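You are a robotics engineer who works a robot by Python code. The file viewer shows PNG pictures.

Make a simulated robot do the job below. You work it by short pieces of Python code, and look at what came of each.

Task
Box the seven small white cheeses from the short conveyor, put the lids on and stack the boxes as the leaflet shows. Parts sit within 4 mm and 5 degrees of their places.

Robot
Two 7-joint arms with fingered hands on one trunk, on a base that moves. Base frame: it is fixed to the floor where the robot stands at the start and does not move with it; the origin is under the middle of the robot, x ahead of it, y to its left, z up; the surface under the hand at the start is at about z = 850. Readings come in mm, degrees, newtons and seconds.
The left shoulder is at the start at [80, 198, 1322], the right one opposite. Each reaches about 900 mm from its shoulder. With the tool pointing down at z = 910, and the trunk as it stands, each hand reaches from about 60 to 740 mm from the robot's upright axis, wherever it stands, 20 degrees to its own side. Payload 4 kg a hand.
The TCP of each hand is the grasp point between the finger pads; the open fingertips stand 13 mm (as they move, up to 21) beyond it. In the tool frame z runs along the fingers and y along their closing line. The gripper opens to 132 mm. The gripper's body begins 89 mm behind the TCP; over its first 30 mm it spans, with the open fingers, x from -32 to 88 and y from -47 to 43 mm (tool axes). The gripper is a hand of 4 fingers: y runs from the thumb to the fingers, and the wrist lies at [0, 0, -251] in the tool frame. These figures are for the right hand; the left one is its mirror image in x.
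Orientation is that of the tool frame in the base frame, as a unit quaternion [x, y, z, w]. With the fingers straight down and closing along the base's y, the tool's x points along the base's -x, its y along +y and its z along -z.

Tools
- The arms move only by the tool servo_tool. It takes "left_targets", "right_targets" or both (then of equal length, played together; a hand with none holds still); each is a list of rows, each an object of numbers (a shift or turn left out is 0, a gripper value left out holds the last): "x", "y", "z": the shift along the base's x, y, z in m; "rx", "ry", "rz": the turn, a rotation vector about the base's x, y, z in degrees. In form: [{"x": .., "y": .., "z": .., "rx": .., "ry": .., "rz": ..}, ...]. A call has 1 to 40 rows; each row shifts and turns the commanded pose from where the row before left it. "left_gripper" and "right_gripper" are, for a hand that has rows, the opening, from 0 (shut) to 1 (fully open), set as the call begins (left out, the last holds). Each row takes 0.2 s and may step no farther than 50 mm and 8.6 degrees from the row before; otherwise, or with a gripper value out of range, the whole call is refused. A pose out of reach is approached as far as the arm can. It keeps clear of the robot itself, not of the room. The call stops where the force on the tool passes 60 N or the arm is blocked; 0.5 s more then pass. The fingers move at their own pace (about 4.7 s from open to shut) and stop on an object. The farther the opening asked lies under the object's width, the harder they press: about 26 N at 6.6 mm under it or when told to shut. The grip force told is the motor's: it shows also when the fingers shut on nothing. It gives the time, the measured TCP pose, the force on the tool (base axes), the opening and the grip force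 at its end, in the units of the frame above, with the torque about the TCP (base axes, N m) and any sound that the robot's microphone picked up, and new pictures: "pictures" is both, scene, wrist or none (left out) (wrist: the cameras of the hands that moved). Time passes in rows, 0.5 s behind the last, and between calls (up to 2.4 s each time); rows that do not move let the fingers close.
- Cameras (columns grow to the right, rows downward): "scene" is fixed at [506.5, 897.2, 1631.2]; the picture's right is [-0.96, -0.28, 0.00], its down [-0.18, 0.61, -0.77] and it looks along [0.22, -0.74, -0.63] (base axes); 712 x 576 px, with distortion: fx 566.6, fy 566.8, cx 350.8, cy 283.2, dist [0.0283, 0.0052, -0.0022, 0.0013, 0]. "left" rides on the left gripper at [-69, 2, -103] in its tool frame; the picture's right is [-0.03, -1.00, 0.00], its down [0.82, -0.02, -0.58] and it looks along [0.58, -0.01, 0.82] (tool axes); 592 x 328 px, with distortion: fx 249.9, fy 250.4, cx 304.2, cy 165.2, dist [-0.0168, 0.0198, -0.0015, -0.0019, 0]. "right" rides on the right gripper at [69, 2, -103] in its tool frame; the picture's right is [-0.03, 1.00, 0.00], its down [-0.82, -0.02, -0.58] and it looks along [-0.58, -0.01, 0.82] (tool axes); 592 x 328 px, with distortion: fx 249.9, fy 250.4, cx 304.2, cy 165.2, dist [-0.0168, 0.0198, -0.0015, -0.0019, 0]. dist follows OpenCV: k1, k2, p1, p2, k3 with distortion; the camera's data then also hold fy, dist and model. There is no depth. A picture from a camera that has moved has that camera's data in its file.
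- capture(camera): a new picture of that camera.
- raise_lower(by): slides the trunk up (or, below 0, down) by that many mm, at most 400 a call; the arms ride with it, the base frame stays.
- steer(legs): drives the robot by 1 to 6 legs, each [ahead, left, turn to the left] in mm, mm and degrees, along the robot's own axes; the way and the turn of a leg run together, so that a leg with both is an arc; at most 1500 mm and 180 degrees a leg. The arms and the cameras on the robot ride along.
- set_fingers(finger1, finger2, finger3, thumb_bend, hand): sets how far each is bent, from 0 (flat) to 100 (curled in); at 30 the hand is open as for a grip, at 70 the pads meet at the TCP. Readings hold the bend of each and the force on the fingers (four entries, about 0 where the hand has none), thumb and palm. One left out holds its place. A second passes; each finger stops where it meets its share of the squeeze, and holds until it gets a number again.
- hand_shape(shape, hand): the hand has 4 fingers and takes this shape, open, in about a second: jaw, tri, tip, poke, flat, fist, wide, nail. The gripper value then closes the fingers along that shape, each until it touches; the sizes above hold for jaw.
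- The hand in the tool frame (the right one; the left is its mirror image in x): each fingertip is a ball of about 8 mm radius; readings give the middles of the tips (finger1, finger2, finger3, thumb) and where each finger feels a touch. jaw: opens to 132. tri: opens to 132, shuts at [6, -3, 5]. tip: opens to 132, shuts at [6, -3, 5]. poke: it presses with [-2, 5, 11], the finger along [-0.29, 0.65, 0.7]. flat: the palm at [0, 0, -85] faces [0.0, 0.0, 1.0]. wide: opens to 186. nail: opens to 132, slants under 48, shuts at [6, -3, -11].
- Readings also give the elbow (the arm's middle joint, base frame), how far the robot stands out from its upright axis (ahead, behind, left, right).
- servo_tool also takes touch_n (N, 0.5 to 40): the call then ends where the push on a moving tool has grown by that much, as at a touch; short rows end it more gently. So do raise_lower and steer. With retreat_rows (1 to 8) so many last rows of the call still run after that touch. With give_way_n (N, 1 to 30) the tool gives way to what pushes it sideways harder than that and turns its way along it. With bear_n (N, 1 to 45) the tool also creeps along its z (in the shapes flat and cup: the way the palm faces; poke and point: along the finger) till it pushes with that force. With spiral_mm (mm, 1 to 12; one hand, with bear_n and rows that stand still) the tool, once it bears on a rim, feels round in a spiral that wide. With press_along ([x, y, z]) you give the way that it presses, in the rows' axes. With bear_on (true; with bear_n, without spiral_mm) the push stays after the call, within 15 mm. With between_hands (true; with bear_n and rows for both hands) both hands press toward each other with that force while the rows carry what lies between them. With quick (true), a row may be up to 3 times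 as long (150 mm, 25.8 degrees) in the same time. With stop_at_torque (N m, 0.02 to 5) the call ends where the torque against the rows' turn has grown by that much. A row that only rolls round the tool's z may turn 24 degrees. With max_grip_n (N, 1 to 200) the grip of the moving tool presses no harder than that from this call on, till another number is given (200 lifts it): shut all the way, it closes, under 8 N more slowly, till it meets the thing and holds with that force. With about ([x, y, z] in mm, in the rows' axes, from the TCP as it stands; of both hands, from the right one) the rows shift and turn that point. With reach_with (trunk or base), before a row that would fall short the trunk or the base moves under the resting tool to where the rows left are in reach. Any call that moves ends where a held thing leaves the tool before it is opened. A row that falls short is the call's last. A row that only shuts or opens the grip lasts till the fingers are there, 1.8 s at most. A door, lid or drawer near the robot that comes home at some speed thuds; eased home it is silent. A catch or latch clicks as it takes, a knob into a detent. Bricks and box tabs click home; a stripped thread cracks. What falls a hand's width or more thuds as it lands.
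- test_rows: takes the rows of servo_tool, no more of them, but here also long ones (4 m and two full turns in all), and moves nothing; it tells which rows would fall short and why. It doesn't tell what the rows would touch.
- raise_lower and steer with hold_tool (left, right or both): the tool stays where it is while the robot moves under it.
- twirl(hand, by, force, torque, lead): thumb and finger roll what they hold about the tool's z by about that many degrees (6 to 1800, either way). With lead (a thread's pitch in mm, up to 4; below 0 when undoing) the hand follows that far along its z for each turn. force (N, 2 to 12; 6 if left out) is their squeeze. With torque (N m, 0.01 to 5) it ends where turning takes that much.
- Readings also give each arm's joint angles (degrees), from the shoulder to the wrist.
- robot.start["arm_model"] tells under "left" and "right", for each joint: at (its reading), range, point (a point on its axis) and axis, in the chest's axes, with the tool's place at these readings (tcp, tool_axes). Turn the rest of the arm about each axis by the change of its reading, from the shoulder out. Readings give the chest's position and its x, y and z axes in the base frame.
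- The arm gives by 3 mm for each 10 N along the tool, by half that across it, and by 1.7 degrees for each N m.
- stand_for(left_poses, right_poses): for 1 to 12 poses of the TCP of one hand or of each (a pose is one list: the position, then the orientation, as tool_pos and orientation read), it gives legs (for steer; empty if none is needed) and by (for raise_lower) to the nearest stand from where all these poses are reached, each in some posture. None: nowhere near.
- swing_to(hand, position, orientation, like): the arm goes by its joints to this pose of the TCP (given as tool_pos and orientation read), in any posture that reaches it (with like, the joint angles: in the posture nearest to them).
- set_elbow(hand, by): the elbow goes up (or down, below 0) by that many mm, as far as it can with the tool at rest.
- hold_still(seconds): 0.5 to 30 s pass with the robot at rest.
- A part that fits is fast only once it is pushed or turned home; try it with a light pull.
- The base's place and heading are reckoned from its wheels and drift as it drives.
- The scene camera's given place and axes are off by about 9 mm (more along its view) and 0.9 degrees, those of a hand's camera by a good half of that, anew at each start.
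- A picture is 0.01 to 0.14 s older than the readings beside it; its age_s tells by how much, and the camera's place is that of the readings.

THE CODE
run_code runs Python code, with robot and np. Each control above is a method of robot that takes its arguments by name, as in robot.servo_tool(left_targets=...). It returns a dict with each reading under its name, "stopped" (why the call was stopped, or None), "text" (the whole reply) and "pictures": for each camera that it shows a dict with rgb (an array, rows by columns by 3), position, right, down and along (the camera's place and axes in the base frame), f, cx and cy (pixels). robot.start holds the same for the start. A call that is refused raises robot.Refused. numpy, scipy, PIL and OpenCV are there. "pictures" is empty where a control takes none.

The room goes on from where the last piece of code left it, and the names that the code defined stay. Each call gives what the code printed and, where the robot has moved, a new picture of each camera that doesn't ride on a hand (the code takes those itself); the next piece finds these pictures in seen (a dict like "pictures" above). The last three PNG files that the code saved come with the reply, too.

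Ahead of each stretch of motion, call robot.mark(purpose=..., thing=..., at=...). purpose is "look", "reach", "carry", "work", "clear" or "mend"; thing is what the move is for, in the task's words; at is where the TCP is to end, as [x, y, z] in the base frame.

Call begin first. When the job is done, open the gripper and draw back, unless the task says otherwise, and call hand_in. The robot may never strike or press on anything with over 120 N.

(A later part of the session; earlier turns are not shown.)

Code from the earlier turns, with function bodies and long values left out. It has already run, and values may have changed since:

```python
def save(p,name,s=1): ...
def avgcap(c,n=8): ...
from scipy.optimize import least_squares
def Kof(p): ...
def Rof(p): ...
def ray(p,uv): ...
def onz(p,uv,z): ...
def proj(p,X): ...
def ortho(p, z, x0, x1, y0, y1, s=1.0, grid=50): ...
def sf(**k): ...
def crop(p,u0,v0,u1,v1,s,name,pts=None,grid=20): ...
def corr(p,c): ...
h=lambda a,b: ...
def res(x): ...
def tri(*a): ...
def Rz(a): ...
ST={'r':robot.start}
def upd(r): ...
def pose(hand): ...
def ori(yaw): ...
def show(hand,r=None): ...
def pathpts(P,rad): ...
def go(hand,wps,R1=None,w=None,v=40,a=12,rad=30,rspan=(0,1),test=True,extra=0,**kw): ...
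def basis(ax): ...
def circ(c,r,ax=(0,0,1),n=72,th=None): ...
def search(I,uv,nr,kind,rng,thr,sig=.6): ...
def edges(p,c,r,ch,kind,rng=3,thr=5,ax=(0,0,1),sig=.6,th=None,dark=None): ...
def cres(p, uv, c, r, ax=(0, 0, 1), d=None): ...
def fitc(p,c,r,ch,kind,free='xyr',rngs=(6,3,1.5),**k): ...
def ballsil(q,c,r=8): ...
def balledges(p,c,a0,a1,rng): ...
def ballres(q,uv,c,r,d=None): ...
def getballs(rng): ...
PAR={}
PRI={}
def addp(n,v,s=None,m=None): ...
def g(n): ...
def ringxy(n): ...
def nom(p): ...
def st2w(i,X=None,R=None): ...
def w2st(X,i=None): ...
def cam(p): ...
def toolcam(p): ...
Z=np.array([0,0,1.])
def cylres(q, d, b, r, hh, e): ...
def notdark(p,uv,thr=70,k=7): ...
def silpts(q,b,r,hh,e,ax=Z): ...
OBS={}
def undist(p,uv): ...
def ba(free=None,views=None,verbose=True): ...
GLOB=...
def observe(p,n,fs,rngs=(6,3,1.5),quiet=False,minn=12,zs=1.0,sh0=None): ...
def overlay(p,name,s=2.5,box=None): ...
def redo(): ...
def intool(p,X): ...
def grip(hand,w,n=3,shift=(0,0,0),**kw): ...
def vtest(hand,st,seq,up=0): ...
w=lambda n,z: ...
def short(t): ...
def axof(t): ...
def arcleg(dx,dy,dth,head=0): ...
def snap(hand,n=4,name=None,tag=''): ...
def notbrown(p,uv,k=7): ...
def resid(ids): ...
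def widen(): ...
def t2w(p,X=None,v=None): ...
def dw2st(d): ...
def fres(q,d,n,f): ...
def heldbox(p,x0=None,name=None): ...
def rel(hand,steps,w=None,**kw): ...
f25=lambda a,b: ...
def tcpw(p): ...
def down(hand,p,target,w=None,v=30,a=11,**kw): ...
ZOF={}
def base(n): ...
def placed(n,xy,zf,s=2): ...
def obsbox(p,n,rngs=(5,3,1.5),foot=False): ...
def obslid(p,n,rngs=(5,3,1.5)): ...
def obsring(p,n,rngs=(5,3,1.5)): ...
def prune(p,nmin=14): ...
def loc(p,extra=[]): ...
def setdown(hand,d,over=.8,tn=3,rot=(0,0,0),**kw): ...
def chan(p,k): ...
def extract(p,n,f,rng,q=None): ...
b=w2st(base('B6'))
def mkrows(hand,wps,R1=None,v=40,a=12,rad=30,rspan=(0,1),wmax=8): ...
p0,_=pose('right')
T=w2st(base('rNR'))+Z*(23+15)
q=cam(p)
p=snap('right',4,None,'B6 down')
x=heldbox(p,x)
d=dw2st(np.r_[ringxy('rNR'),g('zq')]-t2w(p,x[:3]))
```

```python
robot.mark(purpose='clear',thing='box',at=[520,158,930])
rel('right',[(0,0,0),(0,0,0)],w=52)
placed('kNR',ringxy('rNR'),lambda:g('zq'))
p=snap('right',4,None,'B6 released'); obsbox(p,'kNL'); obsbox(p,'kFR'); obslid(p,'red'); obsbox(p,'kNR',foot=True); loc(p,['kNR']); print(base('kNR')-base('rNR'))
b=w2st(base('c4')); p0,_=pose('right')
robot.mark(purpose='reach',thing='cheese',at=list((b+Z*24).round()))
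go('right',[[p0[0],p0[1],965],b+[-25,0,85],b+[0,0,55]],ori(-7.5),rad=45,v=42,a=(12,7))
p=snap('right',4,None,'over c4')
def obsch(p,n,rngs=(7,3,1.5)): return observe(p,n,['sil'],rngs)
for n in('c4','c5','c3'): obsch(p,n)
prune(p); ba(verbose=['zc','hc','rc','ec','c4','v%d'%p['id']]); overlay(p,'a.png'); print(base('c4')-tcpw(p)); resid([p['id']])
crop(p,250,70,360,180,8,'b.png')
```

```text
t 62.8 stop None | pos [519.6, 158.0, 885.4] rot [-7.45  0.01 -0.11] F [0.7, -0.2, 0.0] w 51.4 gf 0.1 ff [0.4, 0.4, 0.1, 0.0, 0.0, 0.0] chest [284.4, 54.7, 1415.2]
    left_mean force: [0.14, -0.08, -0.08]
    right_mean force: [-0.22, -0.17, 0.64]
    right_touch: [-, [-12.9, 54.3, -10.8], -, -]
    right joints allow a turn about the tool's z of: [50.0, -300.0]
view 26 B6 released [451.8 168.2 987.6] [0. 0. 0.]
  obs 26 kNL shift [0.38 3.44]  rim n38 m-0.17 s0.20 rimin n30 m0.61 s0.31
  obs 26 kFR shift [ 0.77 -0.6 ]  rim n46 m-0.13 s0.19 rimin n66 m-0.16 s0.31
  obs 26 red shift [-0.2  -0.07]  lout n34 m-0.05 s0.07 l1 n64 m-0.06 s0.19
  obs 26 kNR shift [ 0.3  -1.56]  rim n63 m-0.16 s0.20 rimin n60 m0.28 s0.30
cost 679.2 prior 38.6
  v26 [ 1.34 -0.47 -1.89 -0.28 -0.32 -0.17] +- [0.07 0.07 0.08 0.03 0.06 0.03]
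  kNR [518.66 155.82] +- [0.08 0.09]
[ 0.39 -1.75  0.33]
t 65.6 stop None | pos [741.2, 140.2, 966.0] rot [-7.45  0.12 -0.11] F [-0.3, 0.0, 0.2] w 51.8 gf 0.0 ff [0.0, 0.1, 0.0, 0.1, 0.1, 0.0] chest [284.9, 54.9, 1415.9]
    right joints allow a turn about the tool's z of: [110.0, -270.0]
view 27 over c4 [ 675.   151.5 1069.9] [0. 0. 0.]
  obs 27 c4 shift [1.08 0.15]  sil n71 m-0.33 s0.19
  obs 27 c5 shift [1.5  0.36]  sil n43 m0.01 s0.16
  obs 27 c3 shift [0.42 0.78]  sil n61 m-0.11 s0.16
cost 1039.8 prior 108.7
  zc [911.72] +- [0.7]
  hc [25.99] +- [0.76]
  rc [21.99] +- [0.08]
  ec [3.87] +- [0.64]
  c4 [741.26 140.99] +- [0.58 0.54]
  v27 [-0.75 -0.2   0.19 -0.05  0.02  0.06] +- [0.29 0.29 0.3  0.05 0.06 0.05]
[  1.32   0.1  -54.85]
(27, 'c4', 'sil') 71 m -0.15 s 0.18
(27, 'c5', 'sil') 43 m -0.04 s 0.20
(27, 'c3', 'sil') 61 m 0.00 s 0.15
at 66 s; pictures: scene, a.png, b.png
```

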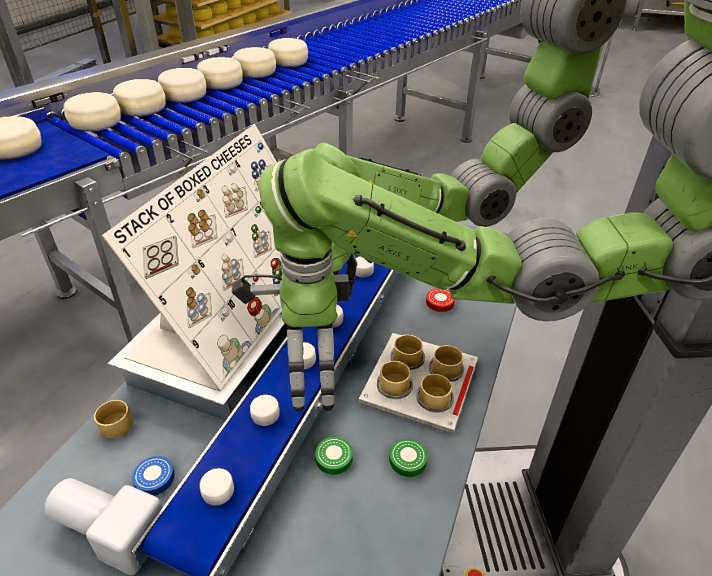

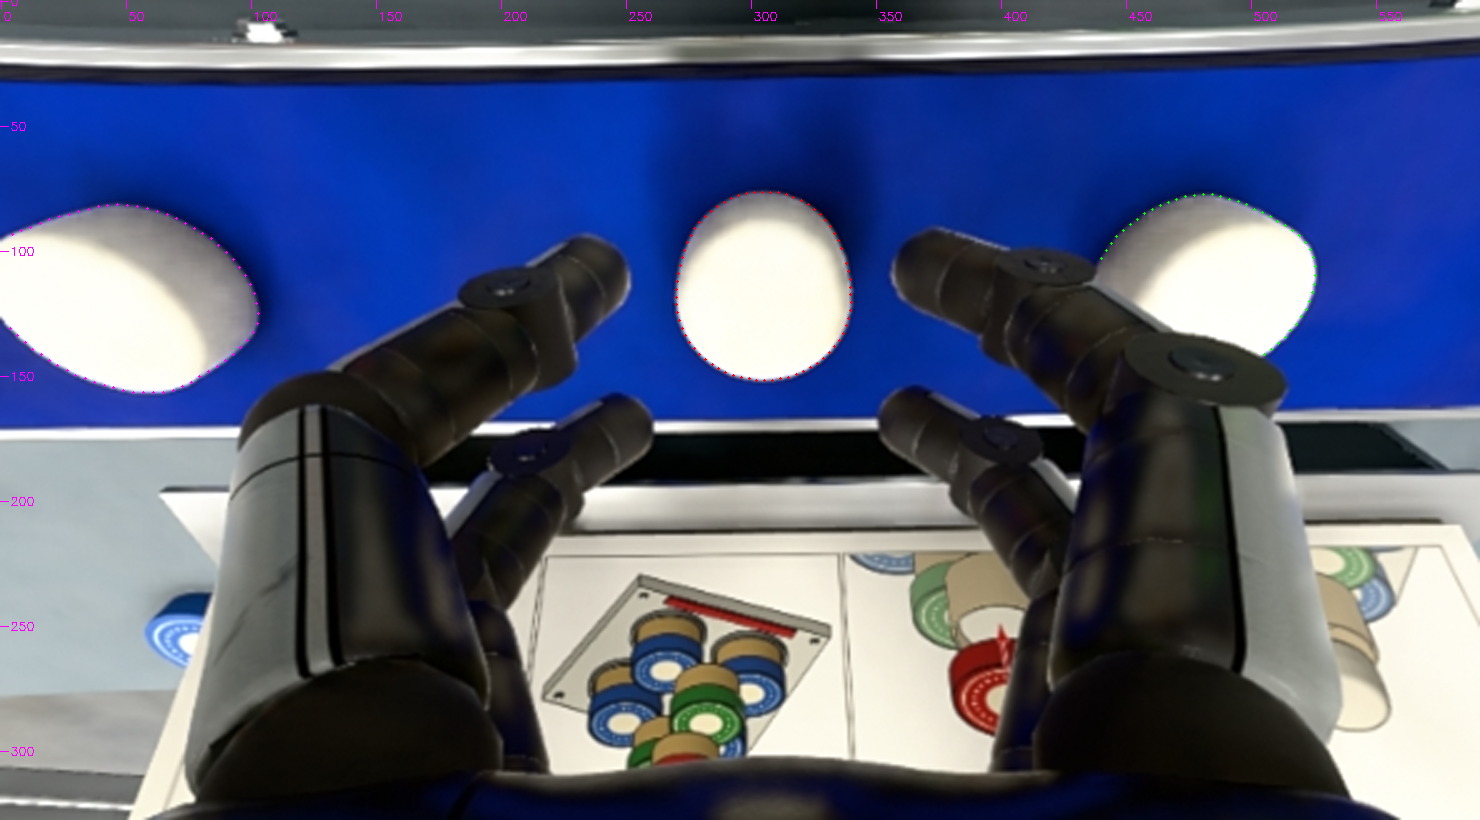

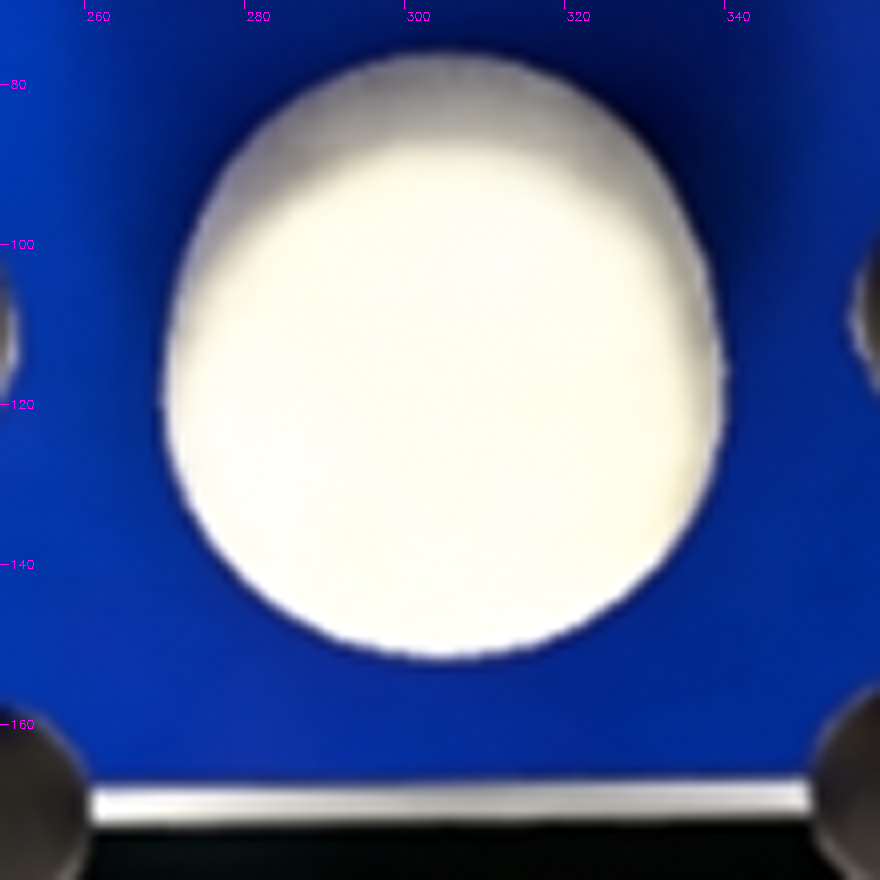

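```python
def moved(n,from_id):
    o=n+'_o%d'%from_id; PAR[o]=PAR[n].copy(); PRI[o]=PRI[n]
    if n in ZOF: ZOF[o]=ZOF[n]
    for k in [k for k in OBS if k[1]==n and (isinstance(k[0],str) or k[0]<from_id)]: OBS[(k[0],o,k[2])]=OBS.pop(k)
moved('kNL',26); PAR['v26'][:]=0
ba(verbose=['zc','hc','rc','ec','c4','v26','v27'])
for n in('FL','NL','FR','NR'): print(n,base('k'+n)-base('r'+n))
def cylres2(q,d,b,ax,r,hh,e):
    o=q['position']; pts=np.vstack([circ(b+ax*e,r-e,ax,n=180),circ(b+ax*(hh-e),r-e,ax,n=180)])-o
    u,v,w=basis(pts.mean(0)); P=np.c_[pts@u,pts@v]/(pts@w)[:,None]; rr=e/(pts@w); X=np.c_[d@u,d@v]/(d@w)[:,None]
    t=np.linspace(0,2*np.pi,240,endpoint=False); N=np.c_[np.cos(t),np.sin(t)]
    return (X@N.T-(P@N.T+rr[:,None]).max(0)).max(1)*q['f']
def heldch(p,x0=None,name=None,ch='min',rngs=(6,3,1.5),tp=3):
    q=toolcam(p); x=np.array([0,0,23,0,0.]) if x0 is None else np.array(x0,float); xp=x.copy(); I=chan(p,ch)
    for rng in rngs:
        u,nr=silpts(q,x[:3],g('rc'),g('hc'),g('ec'),axof(x[3:])); o,ok=search(I,u,nr,'fall',rng,10)
        for tip in p['tips']:
            c=proj(q,tip)[0]; rr=8*q['f']/np.linalg.norm(tip-q['position'])
            if abs(tip[0]-q['position'][0])<69: ok&=np.linalg.norm(o-c,axis=1)>rr*1.25+3; ok&=np.linalg.norm(o-proj(q,tip+[0,np.sign(tip[1])*3,-7])[0],axis=1)>rr*1.2+3
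        uv=o[ok]; d=ray(q,uv)
        F=lambda x:np.r_[cylres2(q,d,x[:3],axof(x[3:]),g('rc'),g('hc'),g('ec')),(x[3:]-xp[3:])/tp]
        s=least_squares(F,x,loss='soft_l1',f_scale=.3,diff_step=None,x_scale=1); x=s.x
    print('held cheese',x,'n',len(uv),'rms',np.std(s.fun).round(2))
    if name: crop(p,225,50,385,225,6,name,[uv])
    return x
down('right',p,base('c4')+Z*23.5,w=46,v=16,a=(9,5))
p=snap('right',4,None,'around c4'); x=heldch(p,None,'a.png')
for n in('c4','c5','c3'): obsch(p,n)
prune(p); ba(verbose=['zc','hc','rc','ec','c4','v%d'%p['id']]); x=heldch(p,None,'a.png')
d=dw2st(base('c4')-tcpw(p)); print(d)
```

```text
cost 650.1 prior 78.4
  zc [911.83] +- [0.7]
  hc [25.89] +- [0.76]
  rc [21.98] +- [0.08]
  ec [3.8] +- [0.64]
  c4 [741.41 140.76] +- [0.57 0.53]
  v26 [-0.21  0.38 -0.31 -0.06 -0.09  0.03] +- [0.33 0.31 0.24 0.04 0.07 0.05]
  v27 [-0.69 -0.28  0.16 -0.05  0.02  0.05] +- [0.29 0.3  0.3  0.05 0.06 0.05]
FL [ 0.41 -0.75  0.3 ]
NL [0.39 2.05 0.3 ]
FR [0.5  0.32 0.3 ]
NR [-0.37 -1.07  0.3 ]
down [  1.31   0.09 -31.2 ]
t 66.6 stop None | pos [743.0, 141.8, 934.6] rot [-7.45  0.01 -0.11] F [-0.1, 0.0, 0.1] w 47.0 gf 0.1 ff [0.0, 0.0, 0.0, 0.0, 0.0, 0.1] chest [284.9, 54.9, 1415.9]
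    right joints allow a turn about the tool's z of: [100.0, -270.0]
view 28 around c4 [ 675.2  152.  1038.7] [0. 0. 0.]
held cheese [-0.34 -0.74 23.93 -0.06 -2.5 ] n 72 rms 0.23
  obs 28 c4 shift [-0.02  0.47]  sil n64 m-0.27 s0.20
  obs 28 c5 shift [-0.09  0.31]  sil n53 m0.04 s0.20
  obs 28 c3 shift [-0.04  0.85]  sil n28 m-0.02 s0.20
cost 658.4 prior 79.8
  zc [911.51] +- [0.68]
  hc [26.44] +- [0.69]
  rc [21.97] +- [0.07]
  ec [4.22] +- [0.58]
  c4 [741.45 140.79] +- [0.56 0.52]
  v28 [-0.06 -0.35  0.22 -0.02  0.   -0.01] +- [0.26 0.26 0.26 0.05 0.06 0.05]
held cheese [-0.03 -0.76 24.09 -0.02 -1.  ] n 72 rms 0.21
[ -0.37  -0.74 -23.86]
at 67 s; pictures: scene, a.png
```

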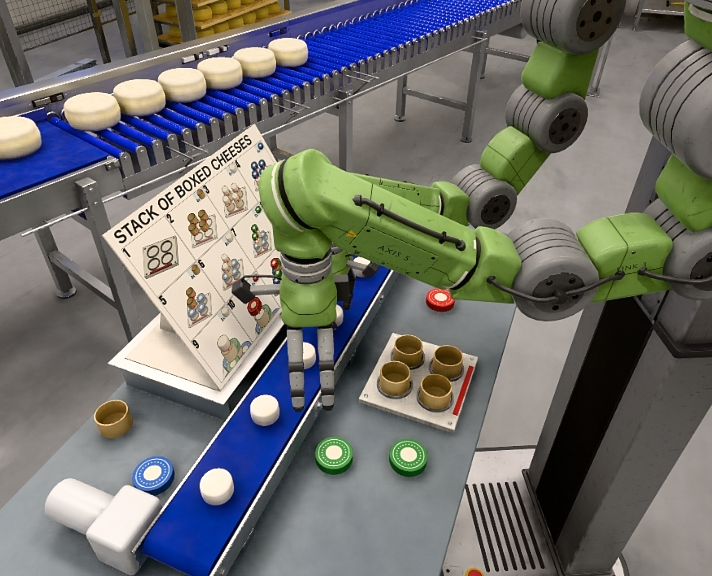

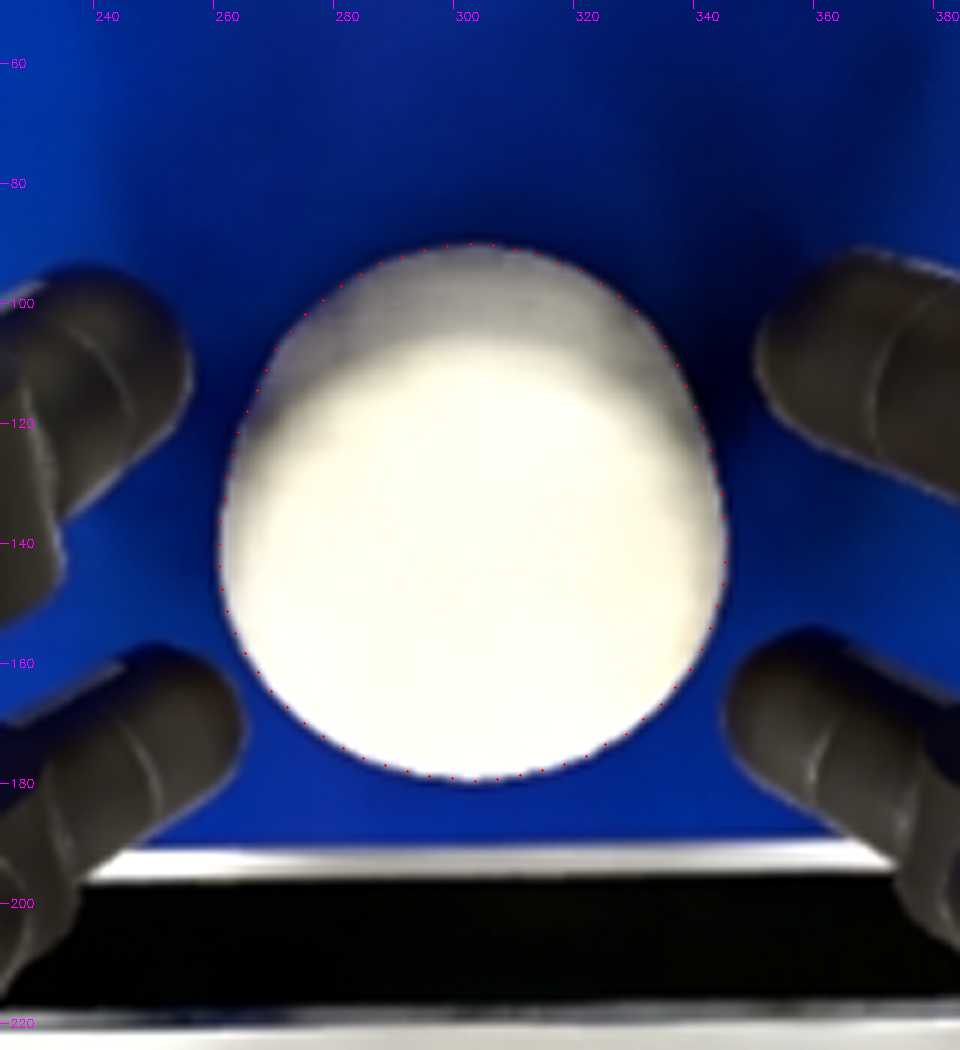

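```python
grip('right',0,4,(-.2,-.5,0),max_grip_n=4)
p=snap('right',4,None,'c4 held'); x=heldch(p,None,'a.png')
```

```text
t 68.6 stop None | pos [743.6, 139.0, 933.6] rot [-7.45  0.01 -0.11] F [-0.9, -0.2, 0.6] w 28.4 gf 3.7 ff [2.8, 3.0, 2.8, 0.0, 3.0, 0.0] chest [284.8, 54.9, 1415.9]
    left_mean force: [0.29, -0.01, -0.02]
    right_mean force: [0.33, -0.01, -0.31]
    right_touch: [[13.5, 16.1, 4.4], [-13.9, 14.6, 4.8], [-14.7, -16.2, 5.8], [14.1, -18.3, 5.3]]
    right joints allow a turn about the tool's z of: [100.0, -270.0]
   tips [[18.5, 20.9, 5.5], [-18.7, 19.4, 4.7], [-17.9, -21.1, 5.1], [18.5, -22.0, 4.7]]
view 29 c4 held [ 674.2  151.  1038.3] [0. 0. 0.]
held cheese [-0.02 -0.6  24.04 -0.   -0.59] n 50 rms 0.19
at 69 s; pictures: scene, a.png
```

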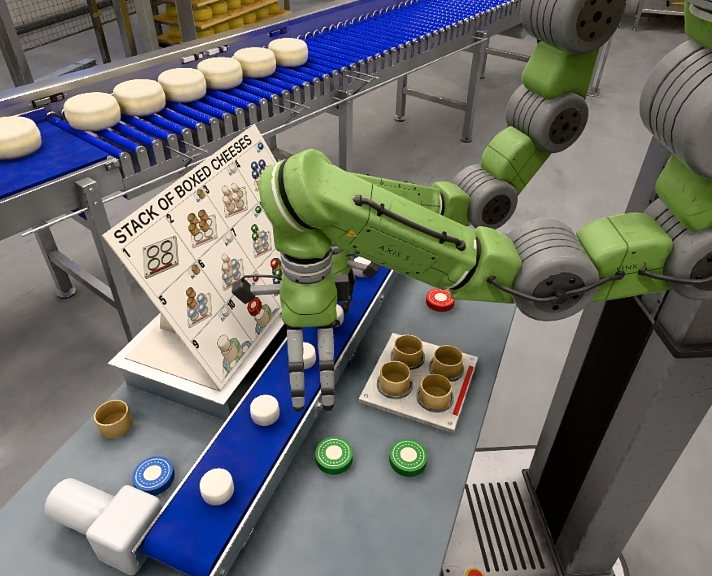

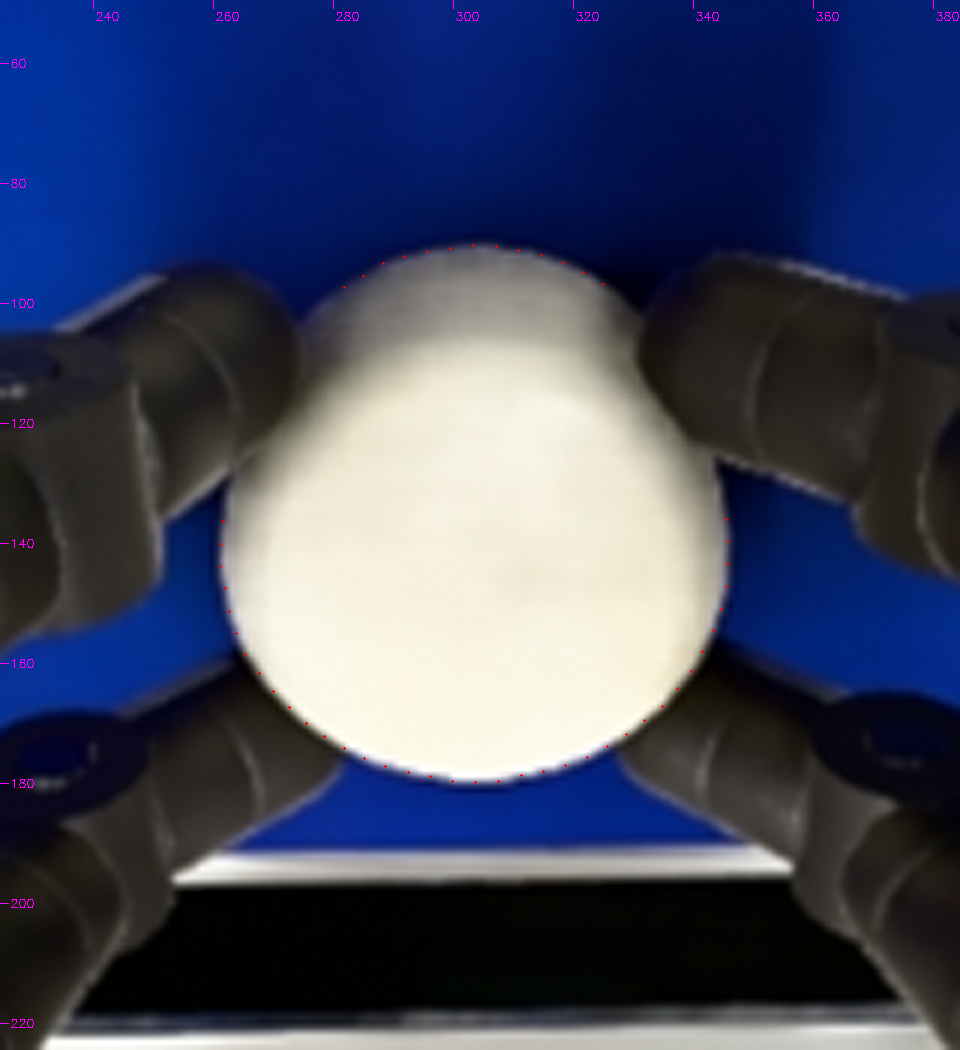

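```python
def rimc(n): return base(n)+Z*g('hb')
p0,_=pose('right'); T=w2st(rimc('kNR'))+Z*(24+9)
robot.mark(purpose='carry',thing='cheese',at=list((T-Z*19).round()))
go('right',[[p0[0],p0[1],968],[T[0],T[1],962],T],ori(-7.5),rad=30,v=42,a=(11,6),extra=1)
p=snap('right',4,None,'c4 low'); x=heldch(p,x,'b.png')
def obsall(p,names):
    for n in names:
        q=cam(p); uv=proj(q,base(n)+Z*15)[0]; zc=((base(n)-q['position'])@q['along'])
        if zc<20 or not(-70<uv[0]<660 and -70<uv[1]<330): continue
        if n[0] in'kB': obsbox(p,n,(4,2,1.5))
        elif n[0]=='c': obsch(p,n,(4,2,1.5))
        else: obslid(p,n,(4,2,1.5))
obsall(p,['kNR','kNL','kFR','kFL','red','g1','g2']); loc(p); resid([p['id']])
print('to go',rimc('kNR')-t2w(p,x[:3]),t2w(p,v=axof(x[3:]))*57.3); overlay(p,'a.png')
```

```text
t 71.3 stop None | pos [518.7, 157.6, 929.9] rot [-7.45  0.1   0.24] F [-0.6, -0.6, 0.0] w 28.3 gf 4.8 ff [2.9, 3.0, 2.7, 0.1, 2.8, 0.0] chest [284.3, 54.8, 1414.7]
    right_touch: [[14.1, 16.5, 4.6], [-13.8, 15.3, 5.2], [-14.1, -15.9, 5.2], [14.4, -18.1, 4.8]]
    right joints allow a turn about the tool's z of: [70.0, -300.0]
view 30 c4 low [ 449.2  169.1 1033.3] [0. 0. 0.]
held cheese [ 0.02 -0.5  24.15 -0.75 -0.87] n 42 rms 0.3
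  obs 30 kNR shift [-2.2   0.76]  rim n14 m0.05 s0.29 rimin n8 m-0.09 s0.35
  obs 30 kNL shift [-0.66 -0.95]  rim n30 m0.02 s0.22 rimin n32 m0.59 s0.31
  obs 30 kFR shift [-0.66 -0.72]  rim n60 m-0.06 s0.17 rimin n65 m-0.07 s0.29
  obs 30 kFL shift [-0.5  -0.44]  rim n19 m-0.00 s0.13 rimin n17 m0.05 s0.24
  obs 30 red shift [-0.94 -1.28]  lout n45 m0.01 s0.11 l1 n67 m0.02 s0.18
  obs 30 g1 shift [-1.11 -0.67]  lout n31 m-0.06 s0.09 l1 n41 m-0.06 s0.08
  obs 30 g2 shift [-0.72 -0.54]  lout n54 m-0.03 s0.08 l1 n72 m0.01 s0.13
cost 49.4 prior 2.5
  v30 [ 1.03  0.79 -0.39  0.04 -0.04 -0.03] +- [0.06 0.08 0.07 0.02 0.04 0.02]
(30, 'kNL', 'rimin') 32 m -0.24 s 0.44
(30, 'kFR', 'rimin') 65 m -0.19 s 0.32
(30, 'kFL', 'rimin') 17 m -0.35 s 0.37
(30, 'red', 'lout') 45 m -0.04 s 0.17
(30, 'red', 'l1') 67 m -0.01 s 0.11
(30, 'g1', 'lout') 31 m -0.05 s 0.12
(30, 'g1', 'l1') 41 m -0.04 s 0.05
(30, 'g2', 'lout') 54 m -0.04 s 0.13
(30, 'g2', 'l1') 72 m 0.00 s 0.06
to go [ 0.49 -1.15 -9.74] [-0.85 -0.79 57.29]
at 71 s; pictures: scene, b.png, a.png
```

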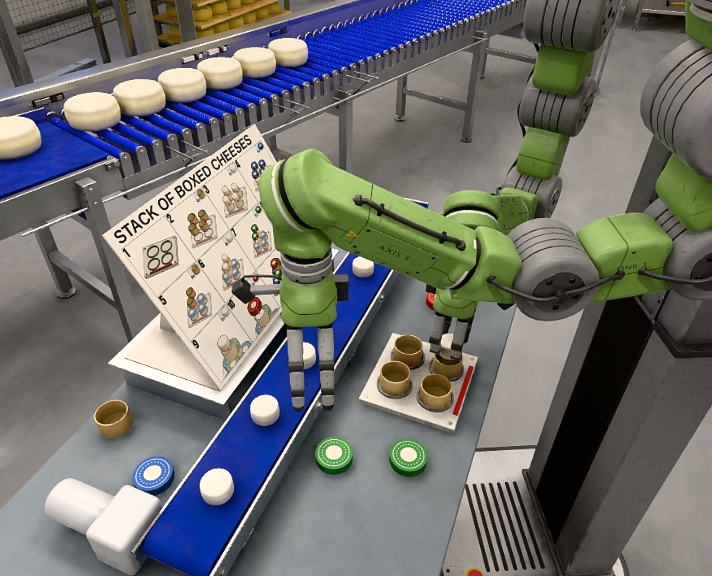

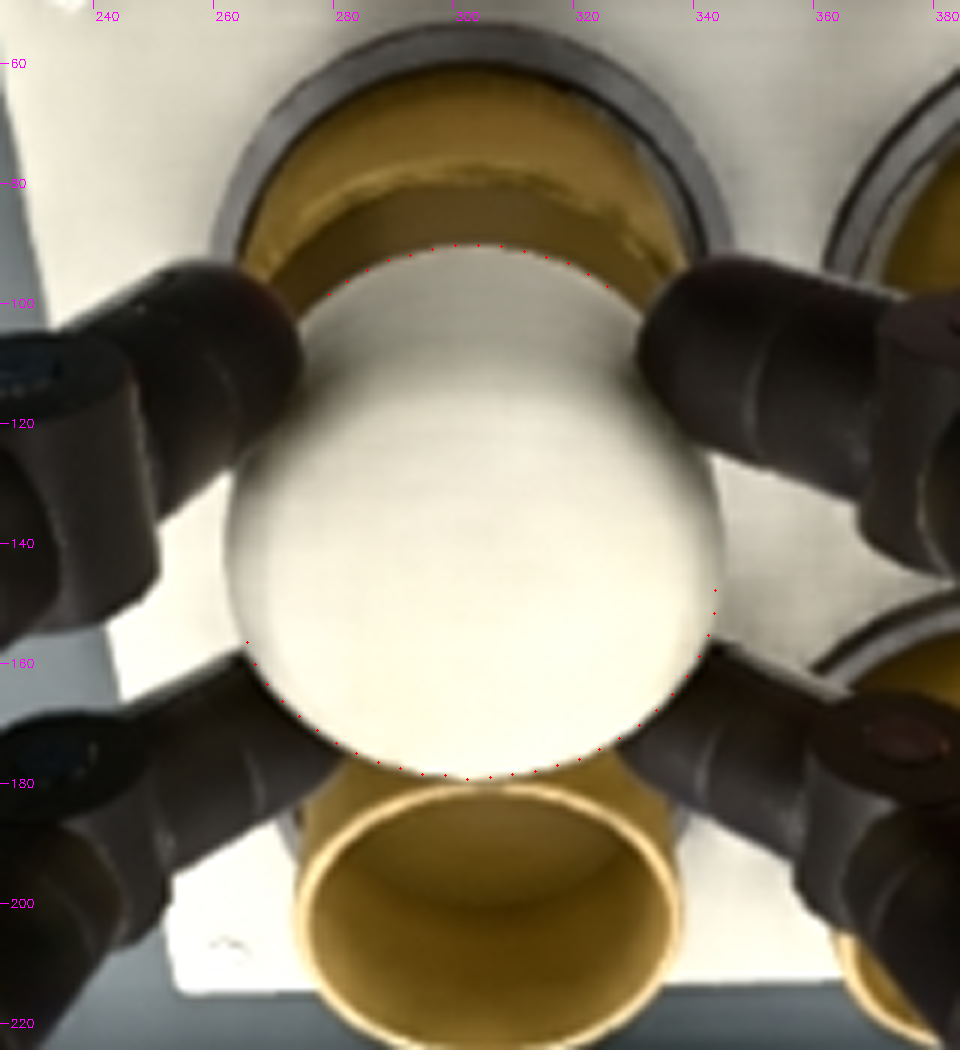

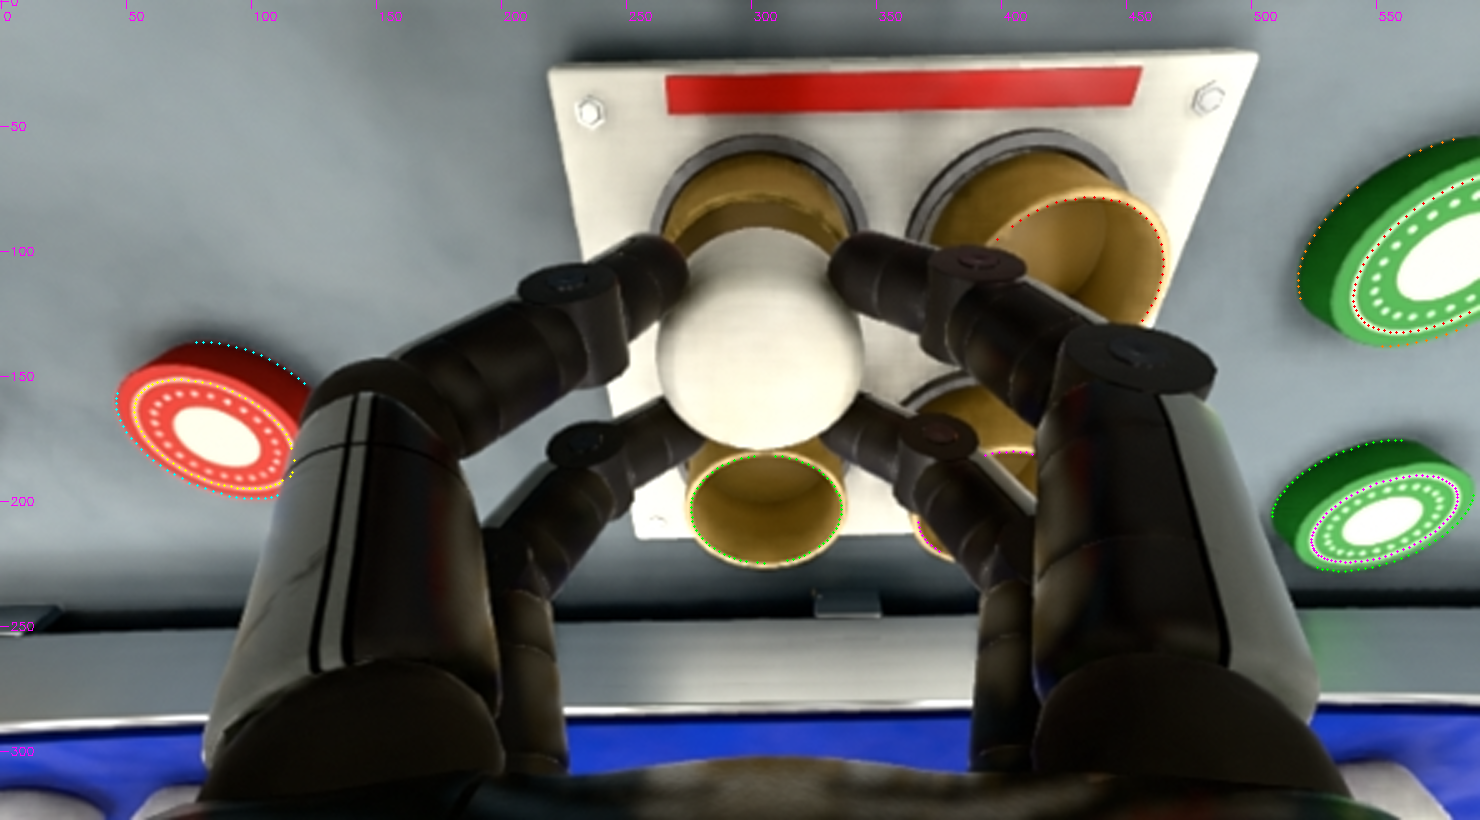

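```python
d=dw2st(rimc('kNR')-t2w(p,x[:3]))-Z*(x[2]-14.2)
r=setdown('right',d,over=0)
p=snap('right',4,None,'c4 in'); x=heldch(p,x)
obsall(p,['kNL','kFR','kFL','red','g1','g2']); loc(p)
e=rimc('kNR')-t2w(p,x[:3]); print('in by',e); overlay(p,'a.png')
assert e[2]>6 and np.hypot(*e[:2])<2.5
robot.mark(purpose='clear',thing='cheese',at=list(pose('right')[0].round()))
rel('right',[(0,0,0),(0,0,0)],w=46)
p=snap('right',4,'b.png','c4 released')
```

```text
t 72.8 stop None | pos [517.8, 156.8, 910.1] rot [-7.45  0.1   0.24] F [-0.4, -0.3, -0.7] w 28.3 gf 3.7 ff [2.8, 3.0, 2.6, 0.1, 2.8, 0.1] chest [284.4, 54.9, 1414.7]
    right_touch: [[14.5, 16.3, 4.6], [-13.8, 14.9, 5.0], [-14.5, -16.0, 5.2], [14.1, -17.9, 5.0]]
    right joints allow a turn about the tool's z of: [60.0, -300.0]
view 31 c4 in [ 450.7  167.6 1015.1] [0. 0. 0.]
held cheese [-3.14 -0.95 28.94  1.63  6.8 ] n 43 rms 0.48
  obs 31 kNL shift [-0.68 -0.38]  rim n29 m-0.02 s0.15 rimin n28 m0.80 s0.22
  obs 31 kFR shift [-1.03  0.41]  rim n54 m-0.14 s0.18 rimin n62 m-0.24 s0.27
  obs 31 kFL shift [-0.95  0.45]  rim n17 m-0.02 s0.12 rimin n16 m0.00 s0.18
  obs 31 red shift [-1.05  1.1 ]  lout n46 m-0.07 s0.08 l1 n72 m-0.08 s0.18
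  obs 31 g1 shift [-1.31 -0.18]  lout n19 m-0.05 s0.13 l1 n25 m-0.07 s0.10
  obs 31 g2 shift [-0.98  0.22]  lout n41 m-0.02 s0.07 l1 n49 m0.00 s0.12
cost 34.4 prior 1.1
  v31 [ 0.8  -0.29  0.36 -0.01  0.03 -0.03] +- [0.05 0.07 0.07 0.02 0.04 0.02]
in by [-2.72  1.87 13.28]
Traceback (most recent call last):
  File "code47", line 7, in <module>
    assert e[2]>6 and np.hypot(*e[:2])<2.5
           ^^^^^^^^^^^^^^^^^^^^^^^^^^^^^^^
AssertionError
at 73 s; pictures: scene, a.png
```

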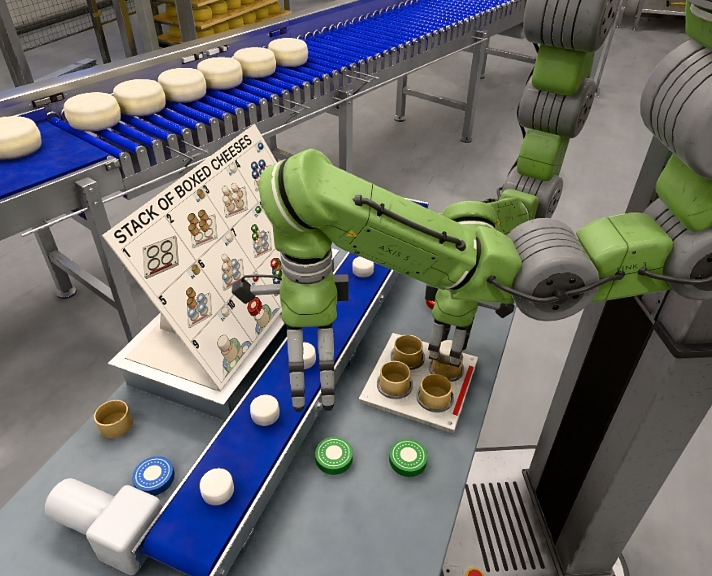

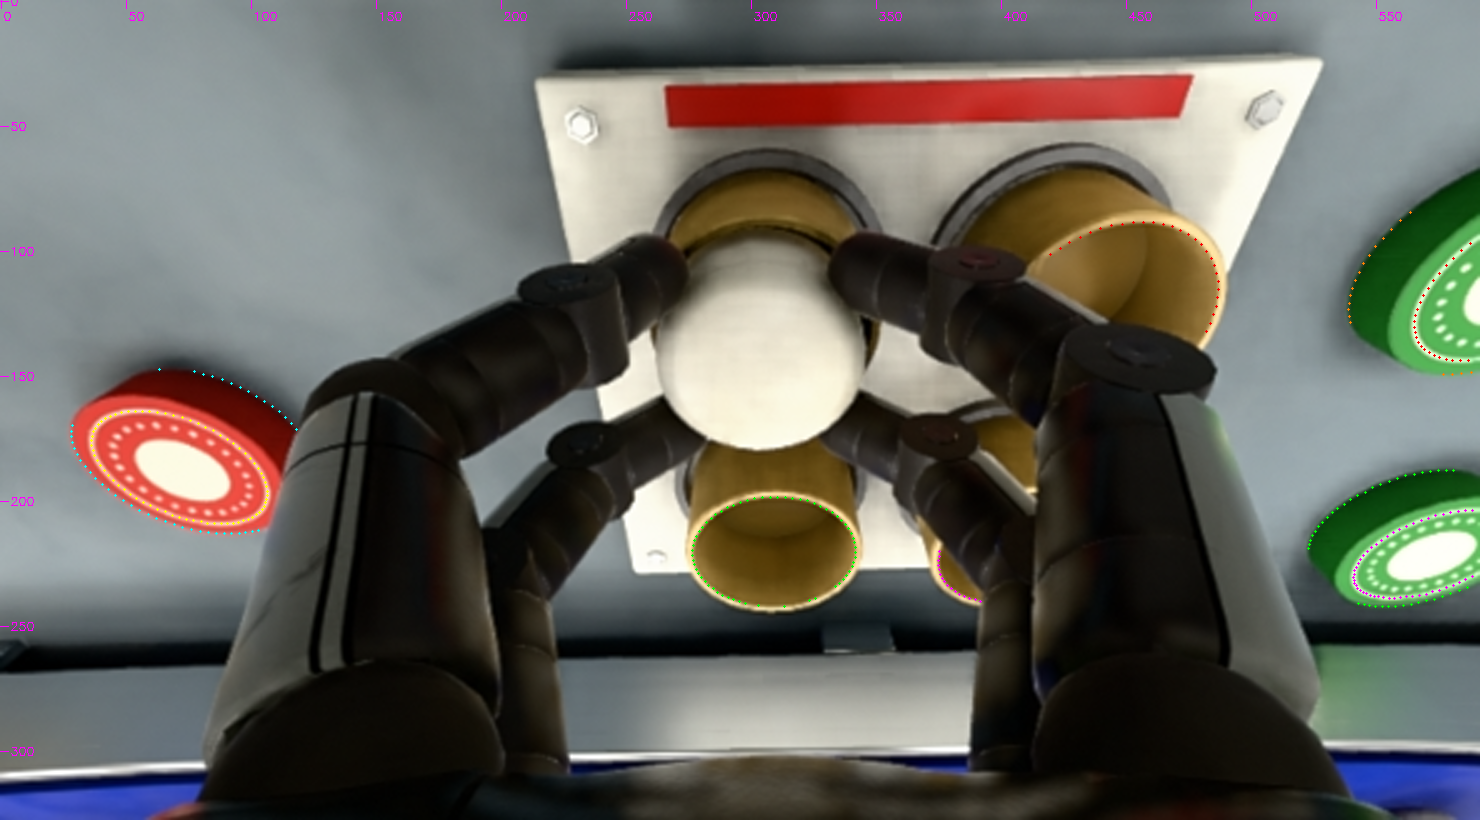

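```python
e=rimc('kNR')-t2w(p,[0,-.5,24.15]); print(e)
robot.mark(purpose='clear',thing='cheese',at=list(pose('right')[0].round()))
rel('right',[(0,.6,-.5),(0,0,0)],w=46)
p=snap('right',4,'b.png','c4 released')
```

```text
[0.33 1.04 8.48]
t 74.1 stop None | pos [518.0, 156.1, 909.7] rot [-7.45  0.1   0.24] F [-0.5, -0.3, 0.0] w 45.7 gf 0.0 ff [0.1, 0.0, 0.0, 0.0, 0.1, 0.1] chest [284.3, 54.9, 1414.7]
    right joints allow a turn about the tool's z of: [60.0, -300.0]
view 32 c4 released [ 450.1  167.6 1013.5] [0. 0. 0.]
at 74 s; pictures: scene, b.png
```

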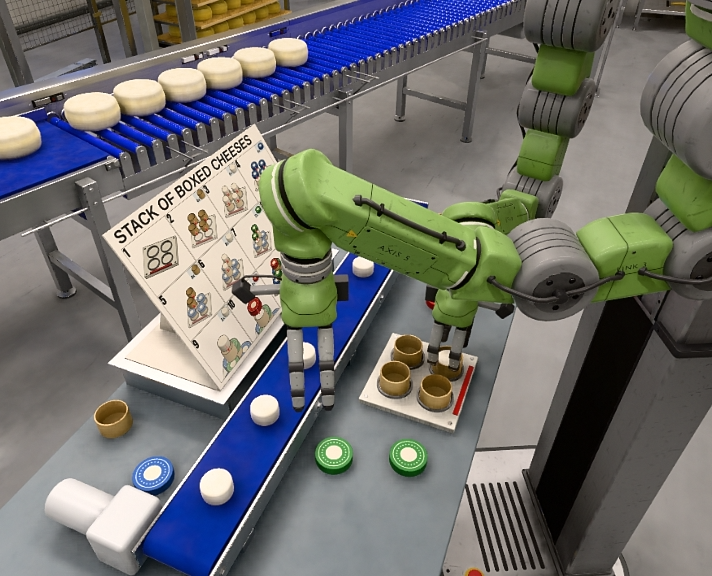

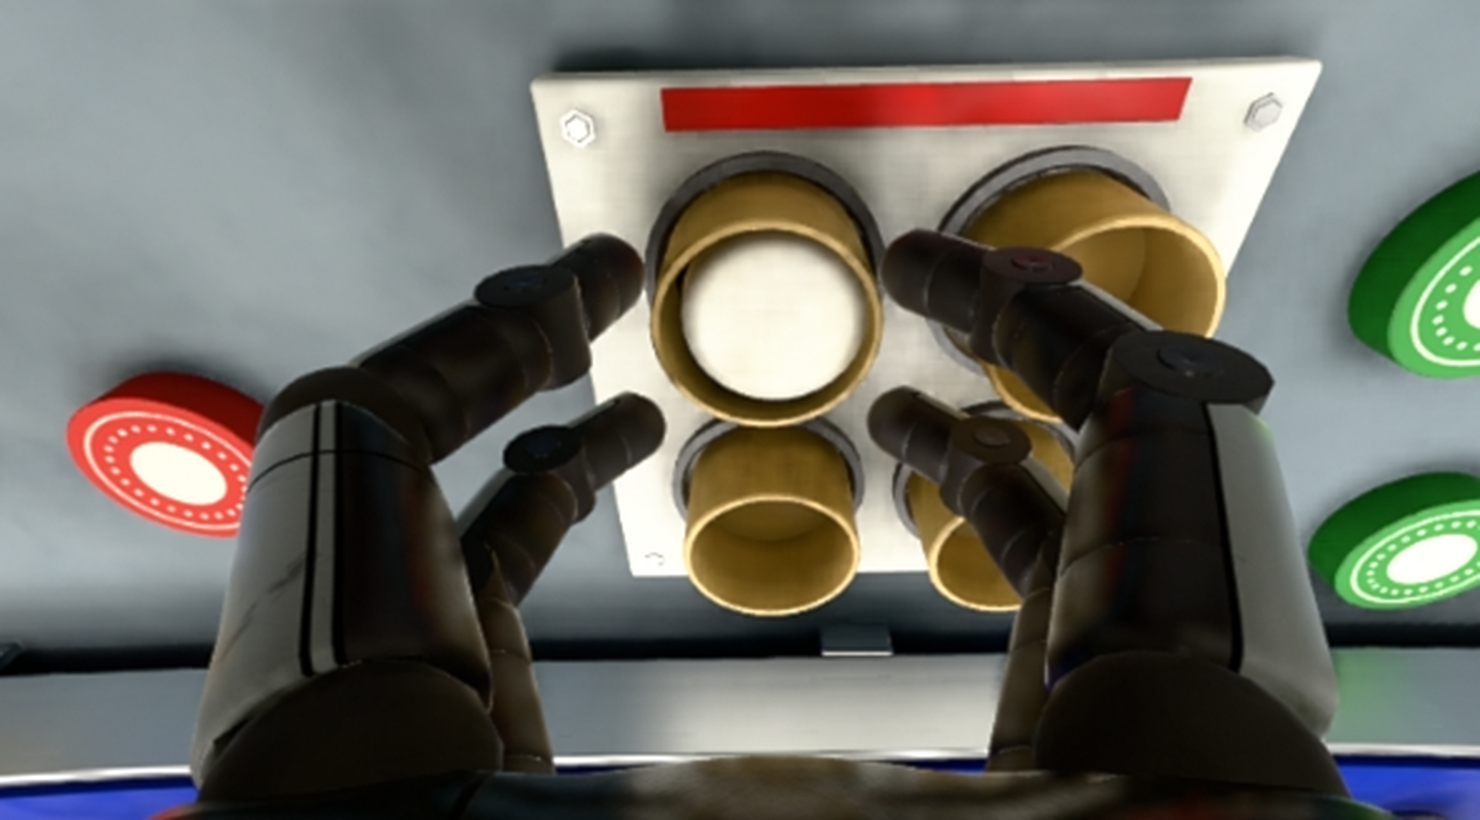

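```python
FULL={'kNR'}; GONE={'c4'}
obsall(p,['kNL','kFR','kFL','red','g1','g2']); loc(p); moved('kNR',p['id']); obsbox(p,'kNR',(2,1.5),foot=True); loc(p,['kNR']); print(base('kNR')-base('rNR'))
LM=['kNR','kNL','kFR','kFL','red','g1','g2']
def pickch(hand,n,yaw=-7.5,via=None,zup=965):
    b=w2st(base(n)); p0,_=pose(hand)
    robot.mark(purpose='reach',thing='cheese',at=list((b+Z*24).round()))
    go(hand,[[p0[0],p0[1],zup]]+(via or [])+[b+Z*68,b+Z*24],ori(yaw),w=47,rad=28,v=42,a=(12,6))
    p=snap(hand,4,None,'around '+n)
    obsch(p,n,(9,4,1.5)); obsall(p,[c for c in['c1','c2','c3','c5','c6','c7'] if c not in GONE and c!=n]); loc(p)
    d=dw2st(base(n)+Z*23.7-tcpw(p)); print('corr',d); overlay(p,'a.png')
    assert np.linalg.norm(d)<4.5
    grip(hand,0,4,d*.75,max_grip_n=4); GONE.add(n)
    p=snap(hand,4,None,n+' held'); x=heldch(p,None,'a.png')
    assert min(np.array(ST['r'][hand+'_finger forces'])[[0,1,2,4]])>.5
    return x
def carrych(hand,x,k,yaw=-7.5,via=None,zup=972):
    p0,_=pose(hand); T=w2st(rimc(k))+Z*(24+9)
    robot.mark(purpose='carry',thing='cheese',at=list((T-Z*19).round()))
    go(hand,[[p0[0],p0[1],zup]]+(via or [])+[[T[0],T[1],max(zup-8,T[2]+25)],T],ori(yaw),rad=28,v=42,a=(11,6),extra=1)
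    p=snap(hand,4,None,'cheese low'); x=heldch(p,x,'b.png')
    obsall(p,[n for n in LM if n!=k and n not in FULL]); loc(p)
    print('to go',rimc(k)-t2w(p,x[:3]),t2w(p,v=axof(x[3:]))*57.3); overlay(p,'a.png'); return p,x
def insertch(hand,p,x,k):
    d=dw2st(rimc(k)-t2w(p,x[:3])); assert np.hypot(*d[:2])<5
    setdown(hand,d*[.85,.85,1]-Z*(x[2]-13.8),over=0)
    p=snap(hand,4,None,'cheese in'); obsall(p,[n for n in LM if n!=k and n not in FULL]); loc(p)
    e=rimc(k)-t2w(p,x[:3]); print('in by',e); overlay(p,'a.png')
    assert e[2]>6 and np.hypot(*e[:2])<2.5
    robot.mark(purpose='clear',thing='cheese',at=list(pose(hand)[0].round()))
    rel(hand,[(0,0,0),(0,0,0)],w=46); FULL.add(k)
    p=snap(hand,4,None,'cheese released'); obsall(p,[n for n in LM if n not in FULL]); loc(p); old=base(k)
    moved(k,p['id']); obsbox(p,k,(2,1.5),foot=True); loc(p,[k]); print('box moved',base(k)-old); overlay(p,'c.png'); return p
x=pickch('right','c5')
p,x=carrych('right',x,'kNL')
```

```text
obs 32 kNL shift [-0.69 -1.44]  rim n33 m-0.23 s0.21 rimin n27 m0.46 s0.26
  obs 32 kFR shift [-0.99 -0.76]  rim n55 m-0.16 s0.16 rimin n69 m-0.31 s0.25
  obs 32 kFL shift [-1.   -0.78]  rim n28 m0.00 s0.09 rimin n28 m-0.15 s0.15
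  obs 32 red shift [-1.02 -0.17]  lout n41 m-0.01 s0.10 l1 n57 m-0.01 s0.17
  obs 32 g1 shift [-0.97 -1.36]  lout n22 m-0.05 s0.14 l1 n25 m-0.08 s0.03
  obs 32 g2 shift [-0.92 -1.12]  lout n41 m-0.02 s0.07 l1 n49 m0.01 s0.09
cost 42.0 prior 1.5
  v32 [ 0.71  0.84  0.39  0.01  0.03 -0.  ] +- [0.06 0.07 0.07 0.02 0.04 0.02]
  obs 32 kNR shift [-0.14  0.87]  rim n56 m-0.17 s0.20 rimin n48 m-0.05 s0.30
cost 44.1 prior 1.6
  v32 [ 0.7   0.84  0.39  0.01  0.03 -0.  ] +- [0.06 0.07 0.07 0.02 0.04 0.02]
  kNR [517.73 157.47] +- [0.08 0.1 ]
[-0.58 -0.1   0.29]
t 77.1 stop None | pos [760.9, 252.9, 936.1] rot [-7.34  0.12 -0.11] F [0.3, 0.7, -0.2] w 47.2 gf 0.0 ff [0.0, 0.0, 0.0, 0.0, 0.0, 0.0] chest [286.1, 56.4, 1415.3]
    right joints allow a turn about the tool's z of: [70.0, -280.0]
view 33 around c5 [ 692.2  265.  1039.7] [0. 0. 0.]
  obs 33 c5 shift [ 0.02 -0.  ]  sil n68 m0.09 s0.20
  obs 33 c6 shift [-0.11  0.89]  sil n47 m0.20 s0.14
cost 19.2 prior 1.0
  v33 [ 0.33 -0.09 -0.6  -0.02  0.01 -0.05] +- [0.14 0.09 0.21 0.07 0.08 0.06]
corr [-0.12 -1.25 -0.54]
t 79.1 stop None | pos [759.5, 253.8, 933.0] rot [-7.34  0.   -0.  ] F [-0.5, -1.0, -0.1] w 26.5 gf 2.8 ff [2.4, 2.4, 2.5, 0.0, 2.4, 0.0] chest [286.0, 56.3, 1415.3]
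    left_mean force: [0.24, -0.56, 0.06]
    right_mean force: [-0.14, 0.1, -0.13]
    right_touch: [[14.1, 17.2, 6.0], [-15.0, 16.1, 5.1], [-14.2, -16.5, 5.1], [13.5, -16.8, 4.5]]
    right joints allow a turn about the tool's z of: [70.0, -270.0]
   tips [[17.4, 20.8, 5.8], [-17.5, 21.2, 4.7], [-18.0, -21.5, 4.9], [18.4, -20.7, 5.1]]
view 34 c5 held [ 693.   263.1 1037.6] [0. 0. 0.]
held cheese [-0.64  0.05 23.42 -0.1  -0.65] n 50 rms 0.19
t 81.8 stop None | pos [532.7, 231.4, 930.7] rot [-7.34  0.12 -0.11] F [-0.6, 0.3, -1.3] w 26.5 gf 2.7 ff [2.6, 2.5, 2.7, 0.0, 2.2, 0.0] chest [285.2, 56.7, 1414.4]
    right_touch: [[14.1, 17.0, 5.1], [-14.2, 16.4, 4.9], [-13.5, -15.8, 5.0], [14.4, -15.4, 5.0]]
    right joints allow a turn about the tool's z of: [60.0, -300.0]
view 35 cheese low [ 464.   243.5 1034.5] [0. 0. 0.]
held cheese [-0.68  0.27 23.5  -0.67 -1.04] n 43 rms 0.61
  no 35 kFR rim 5
  obs 35 kFL shift [ 0.38 -0.68]  rim n58 m-0.04 s0.18 rimin n61 m-0.14 s0.29
  obs 35 red shift [-0.05 -1.09]  lout n30 m0.00 s0.04 l1 n32 m-0.05 s0.10
  obs 35 g1 shift [-0.16 -0.4 ]  lout n44 m-0.06 s0.09 l1 n67 m-0.01 s0.14
  no 35 g2 lout 8
cost 24.8 prior 1.3
  v35 [ 0.16  0.53 -0.49  0.02 -0.07  0.01] +- [0.1  0.09 0.09 0.03 0.07 0.02]
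to go [ -3.02   1.23 -11.31] [-1.01 -0.27 57.29]
at 82 s; pictures: scene, b.png, a.png
```

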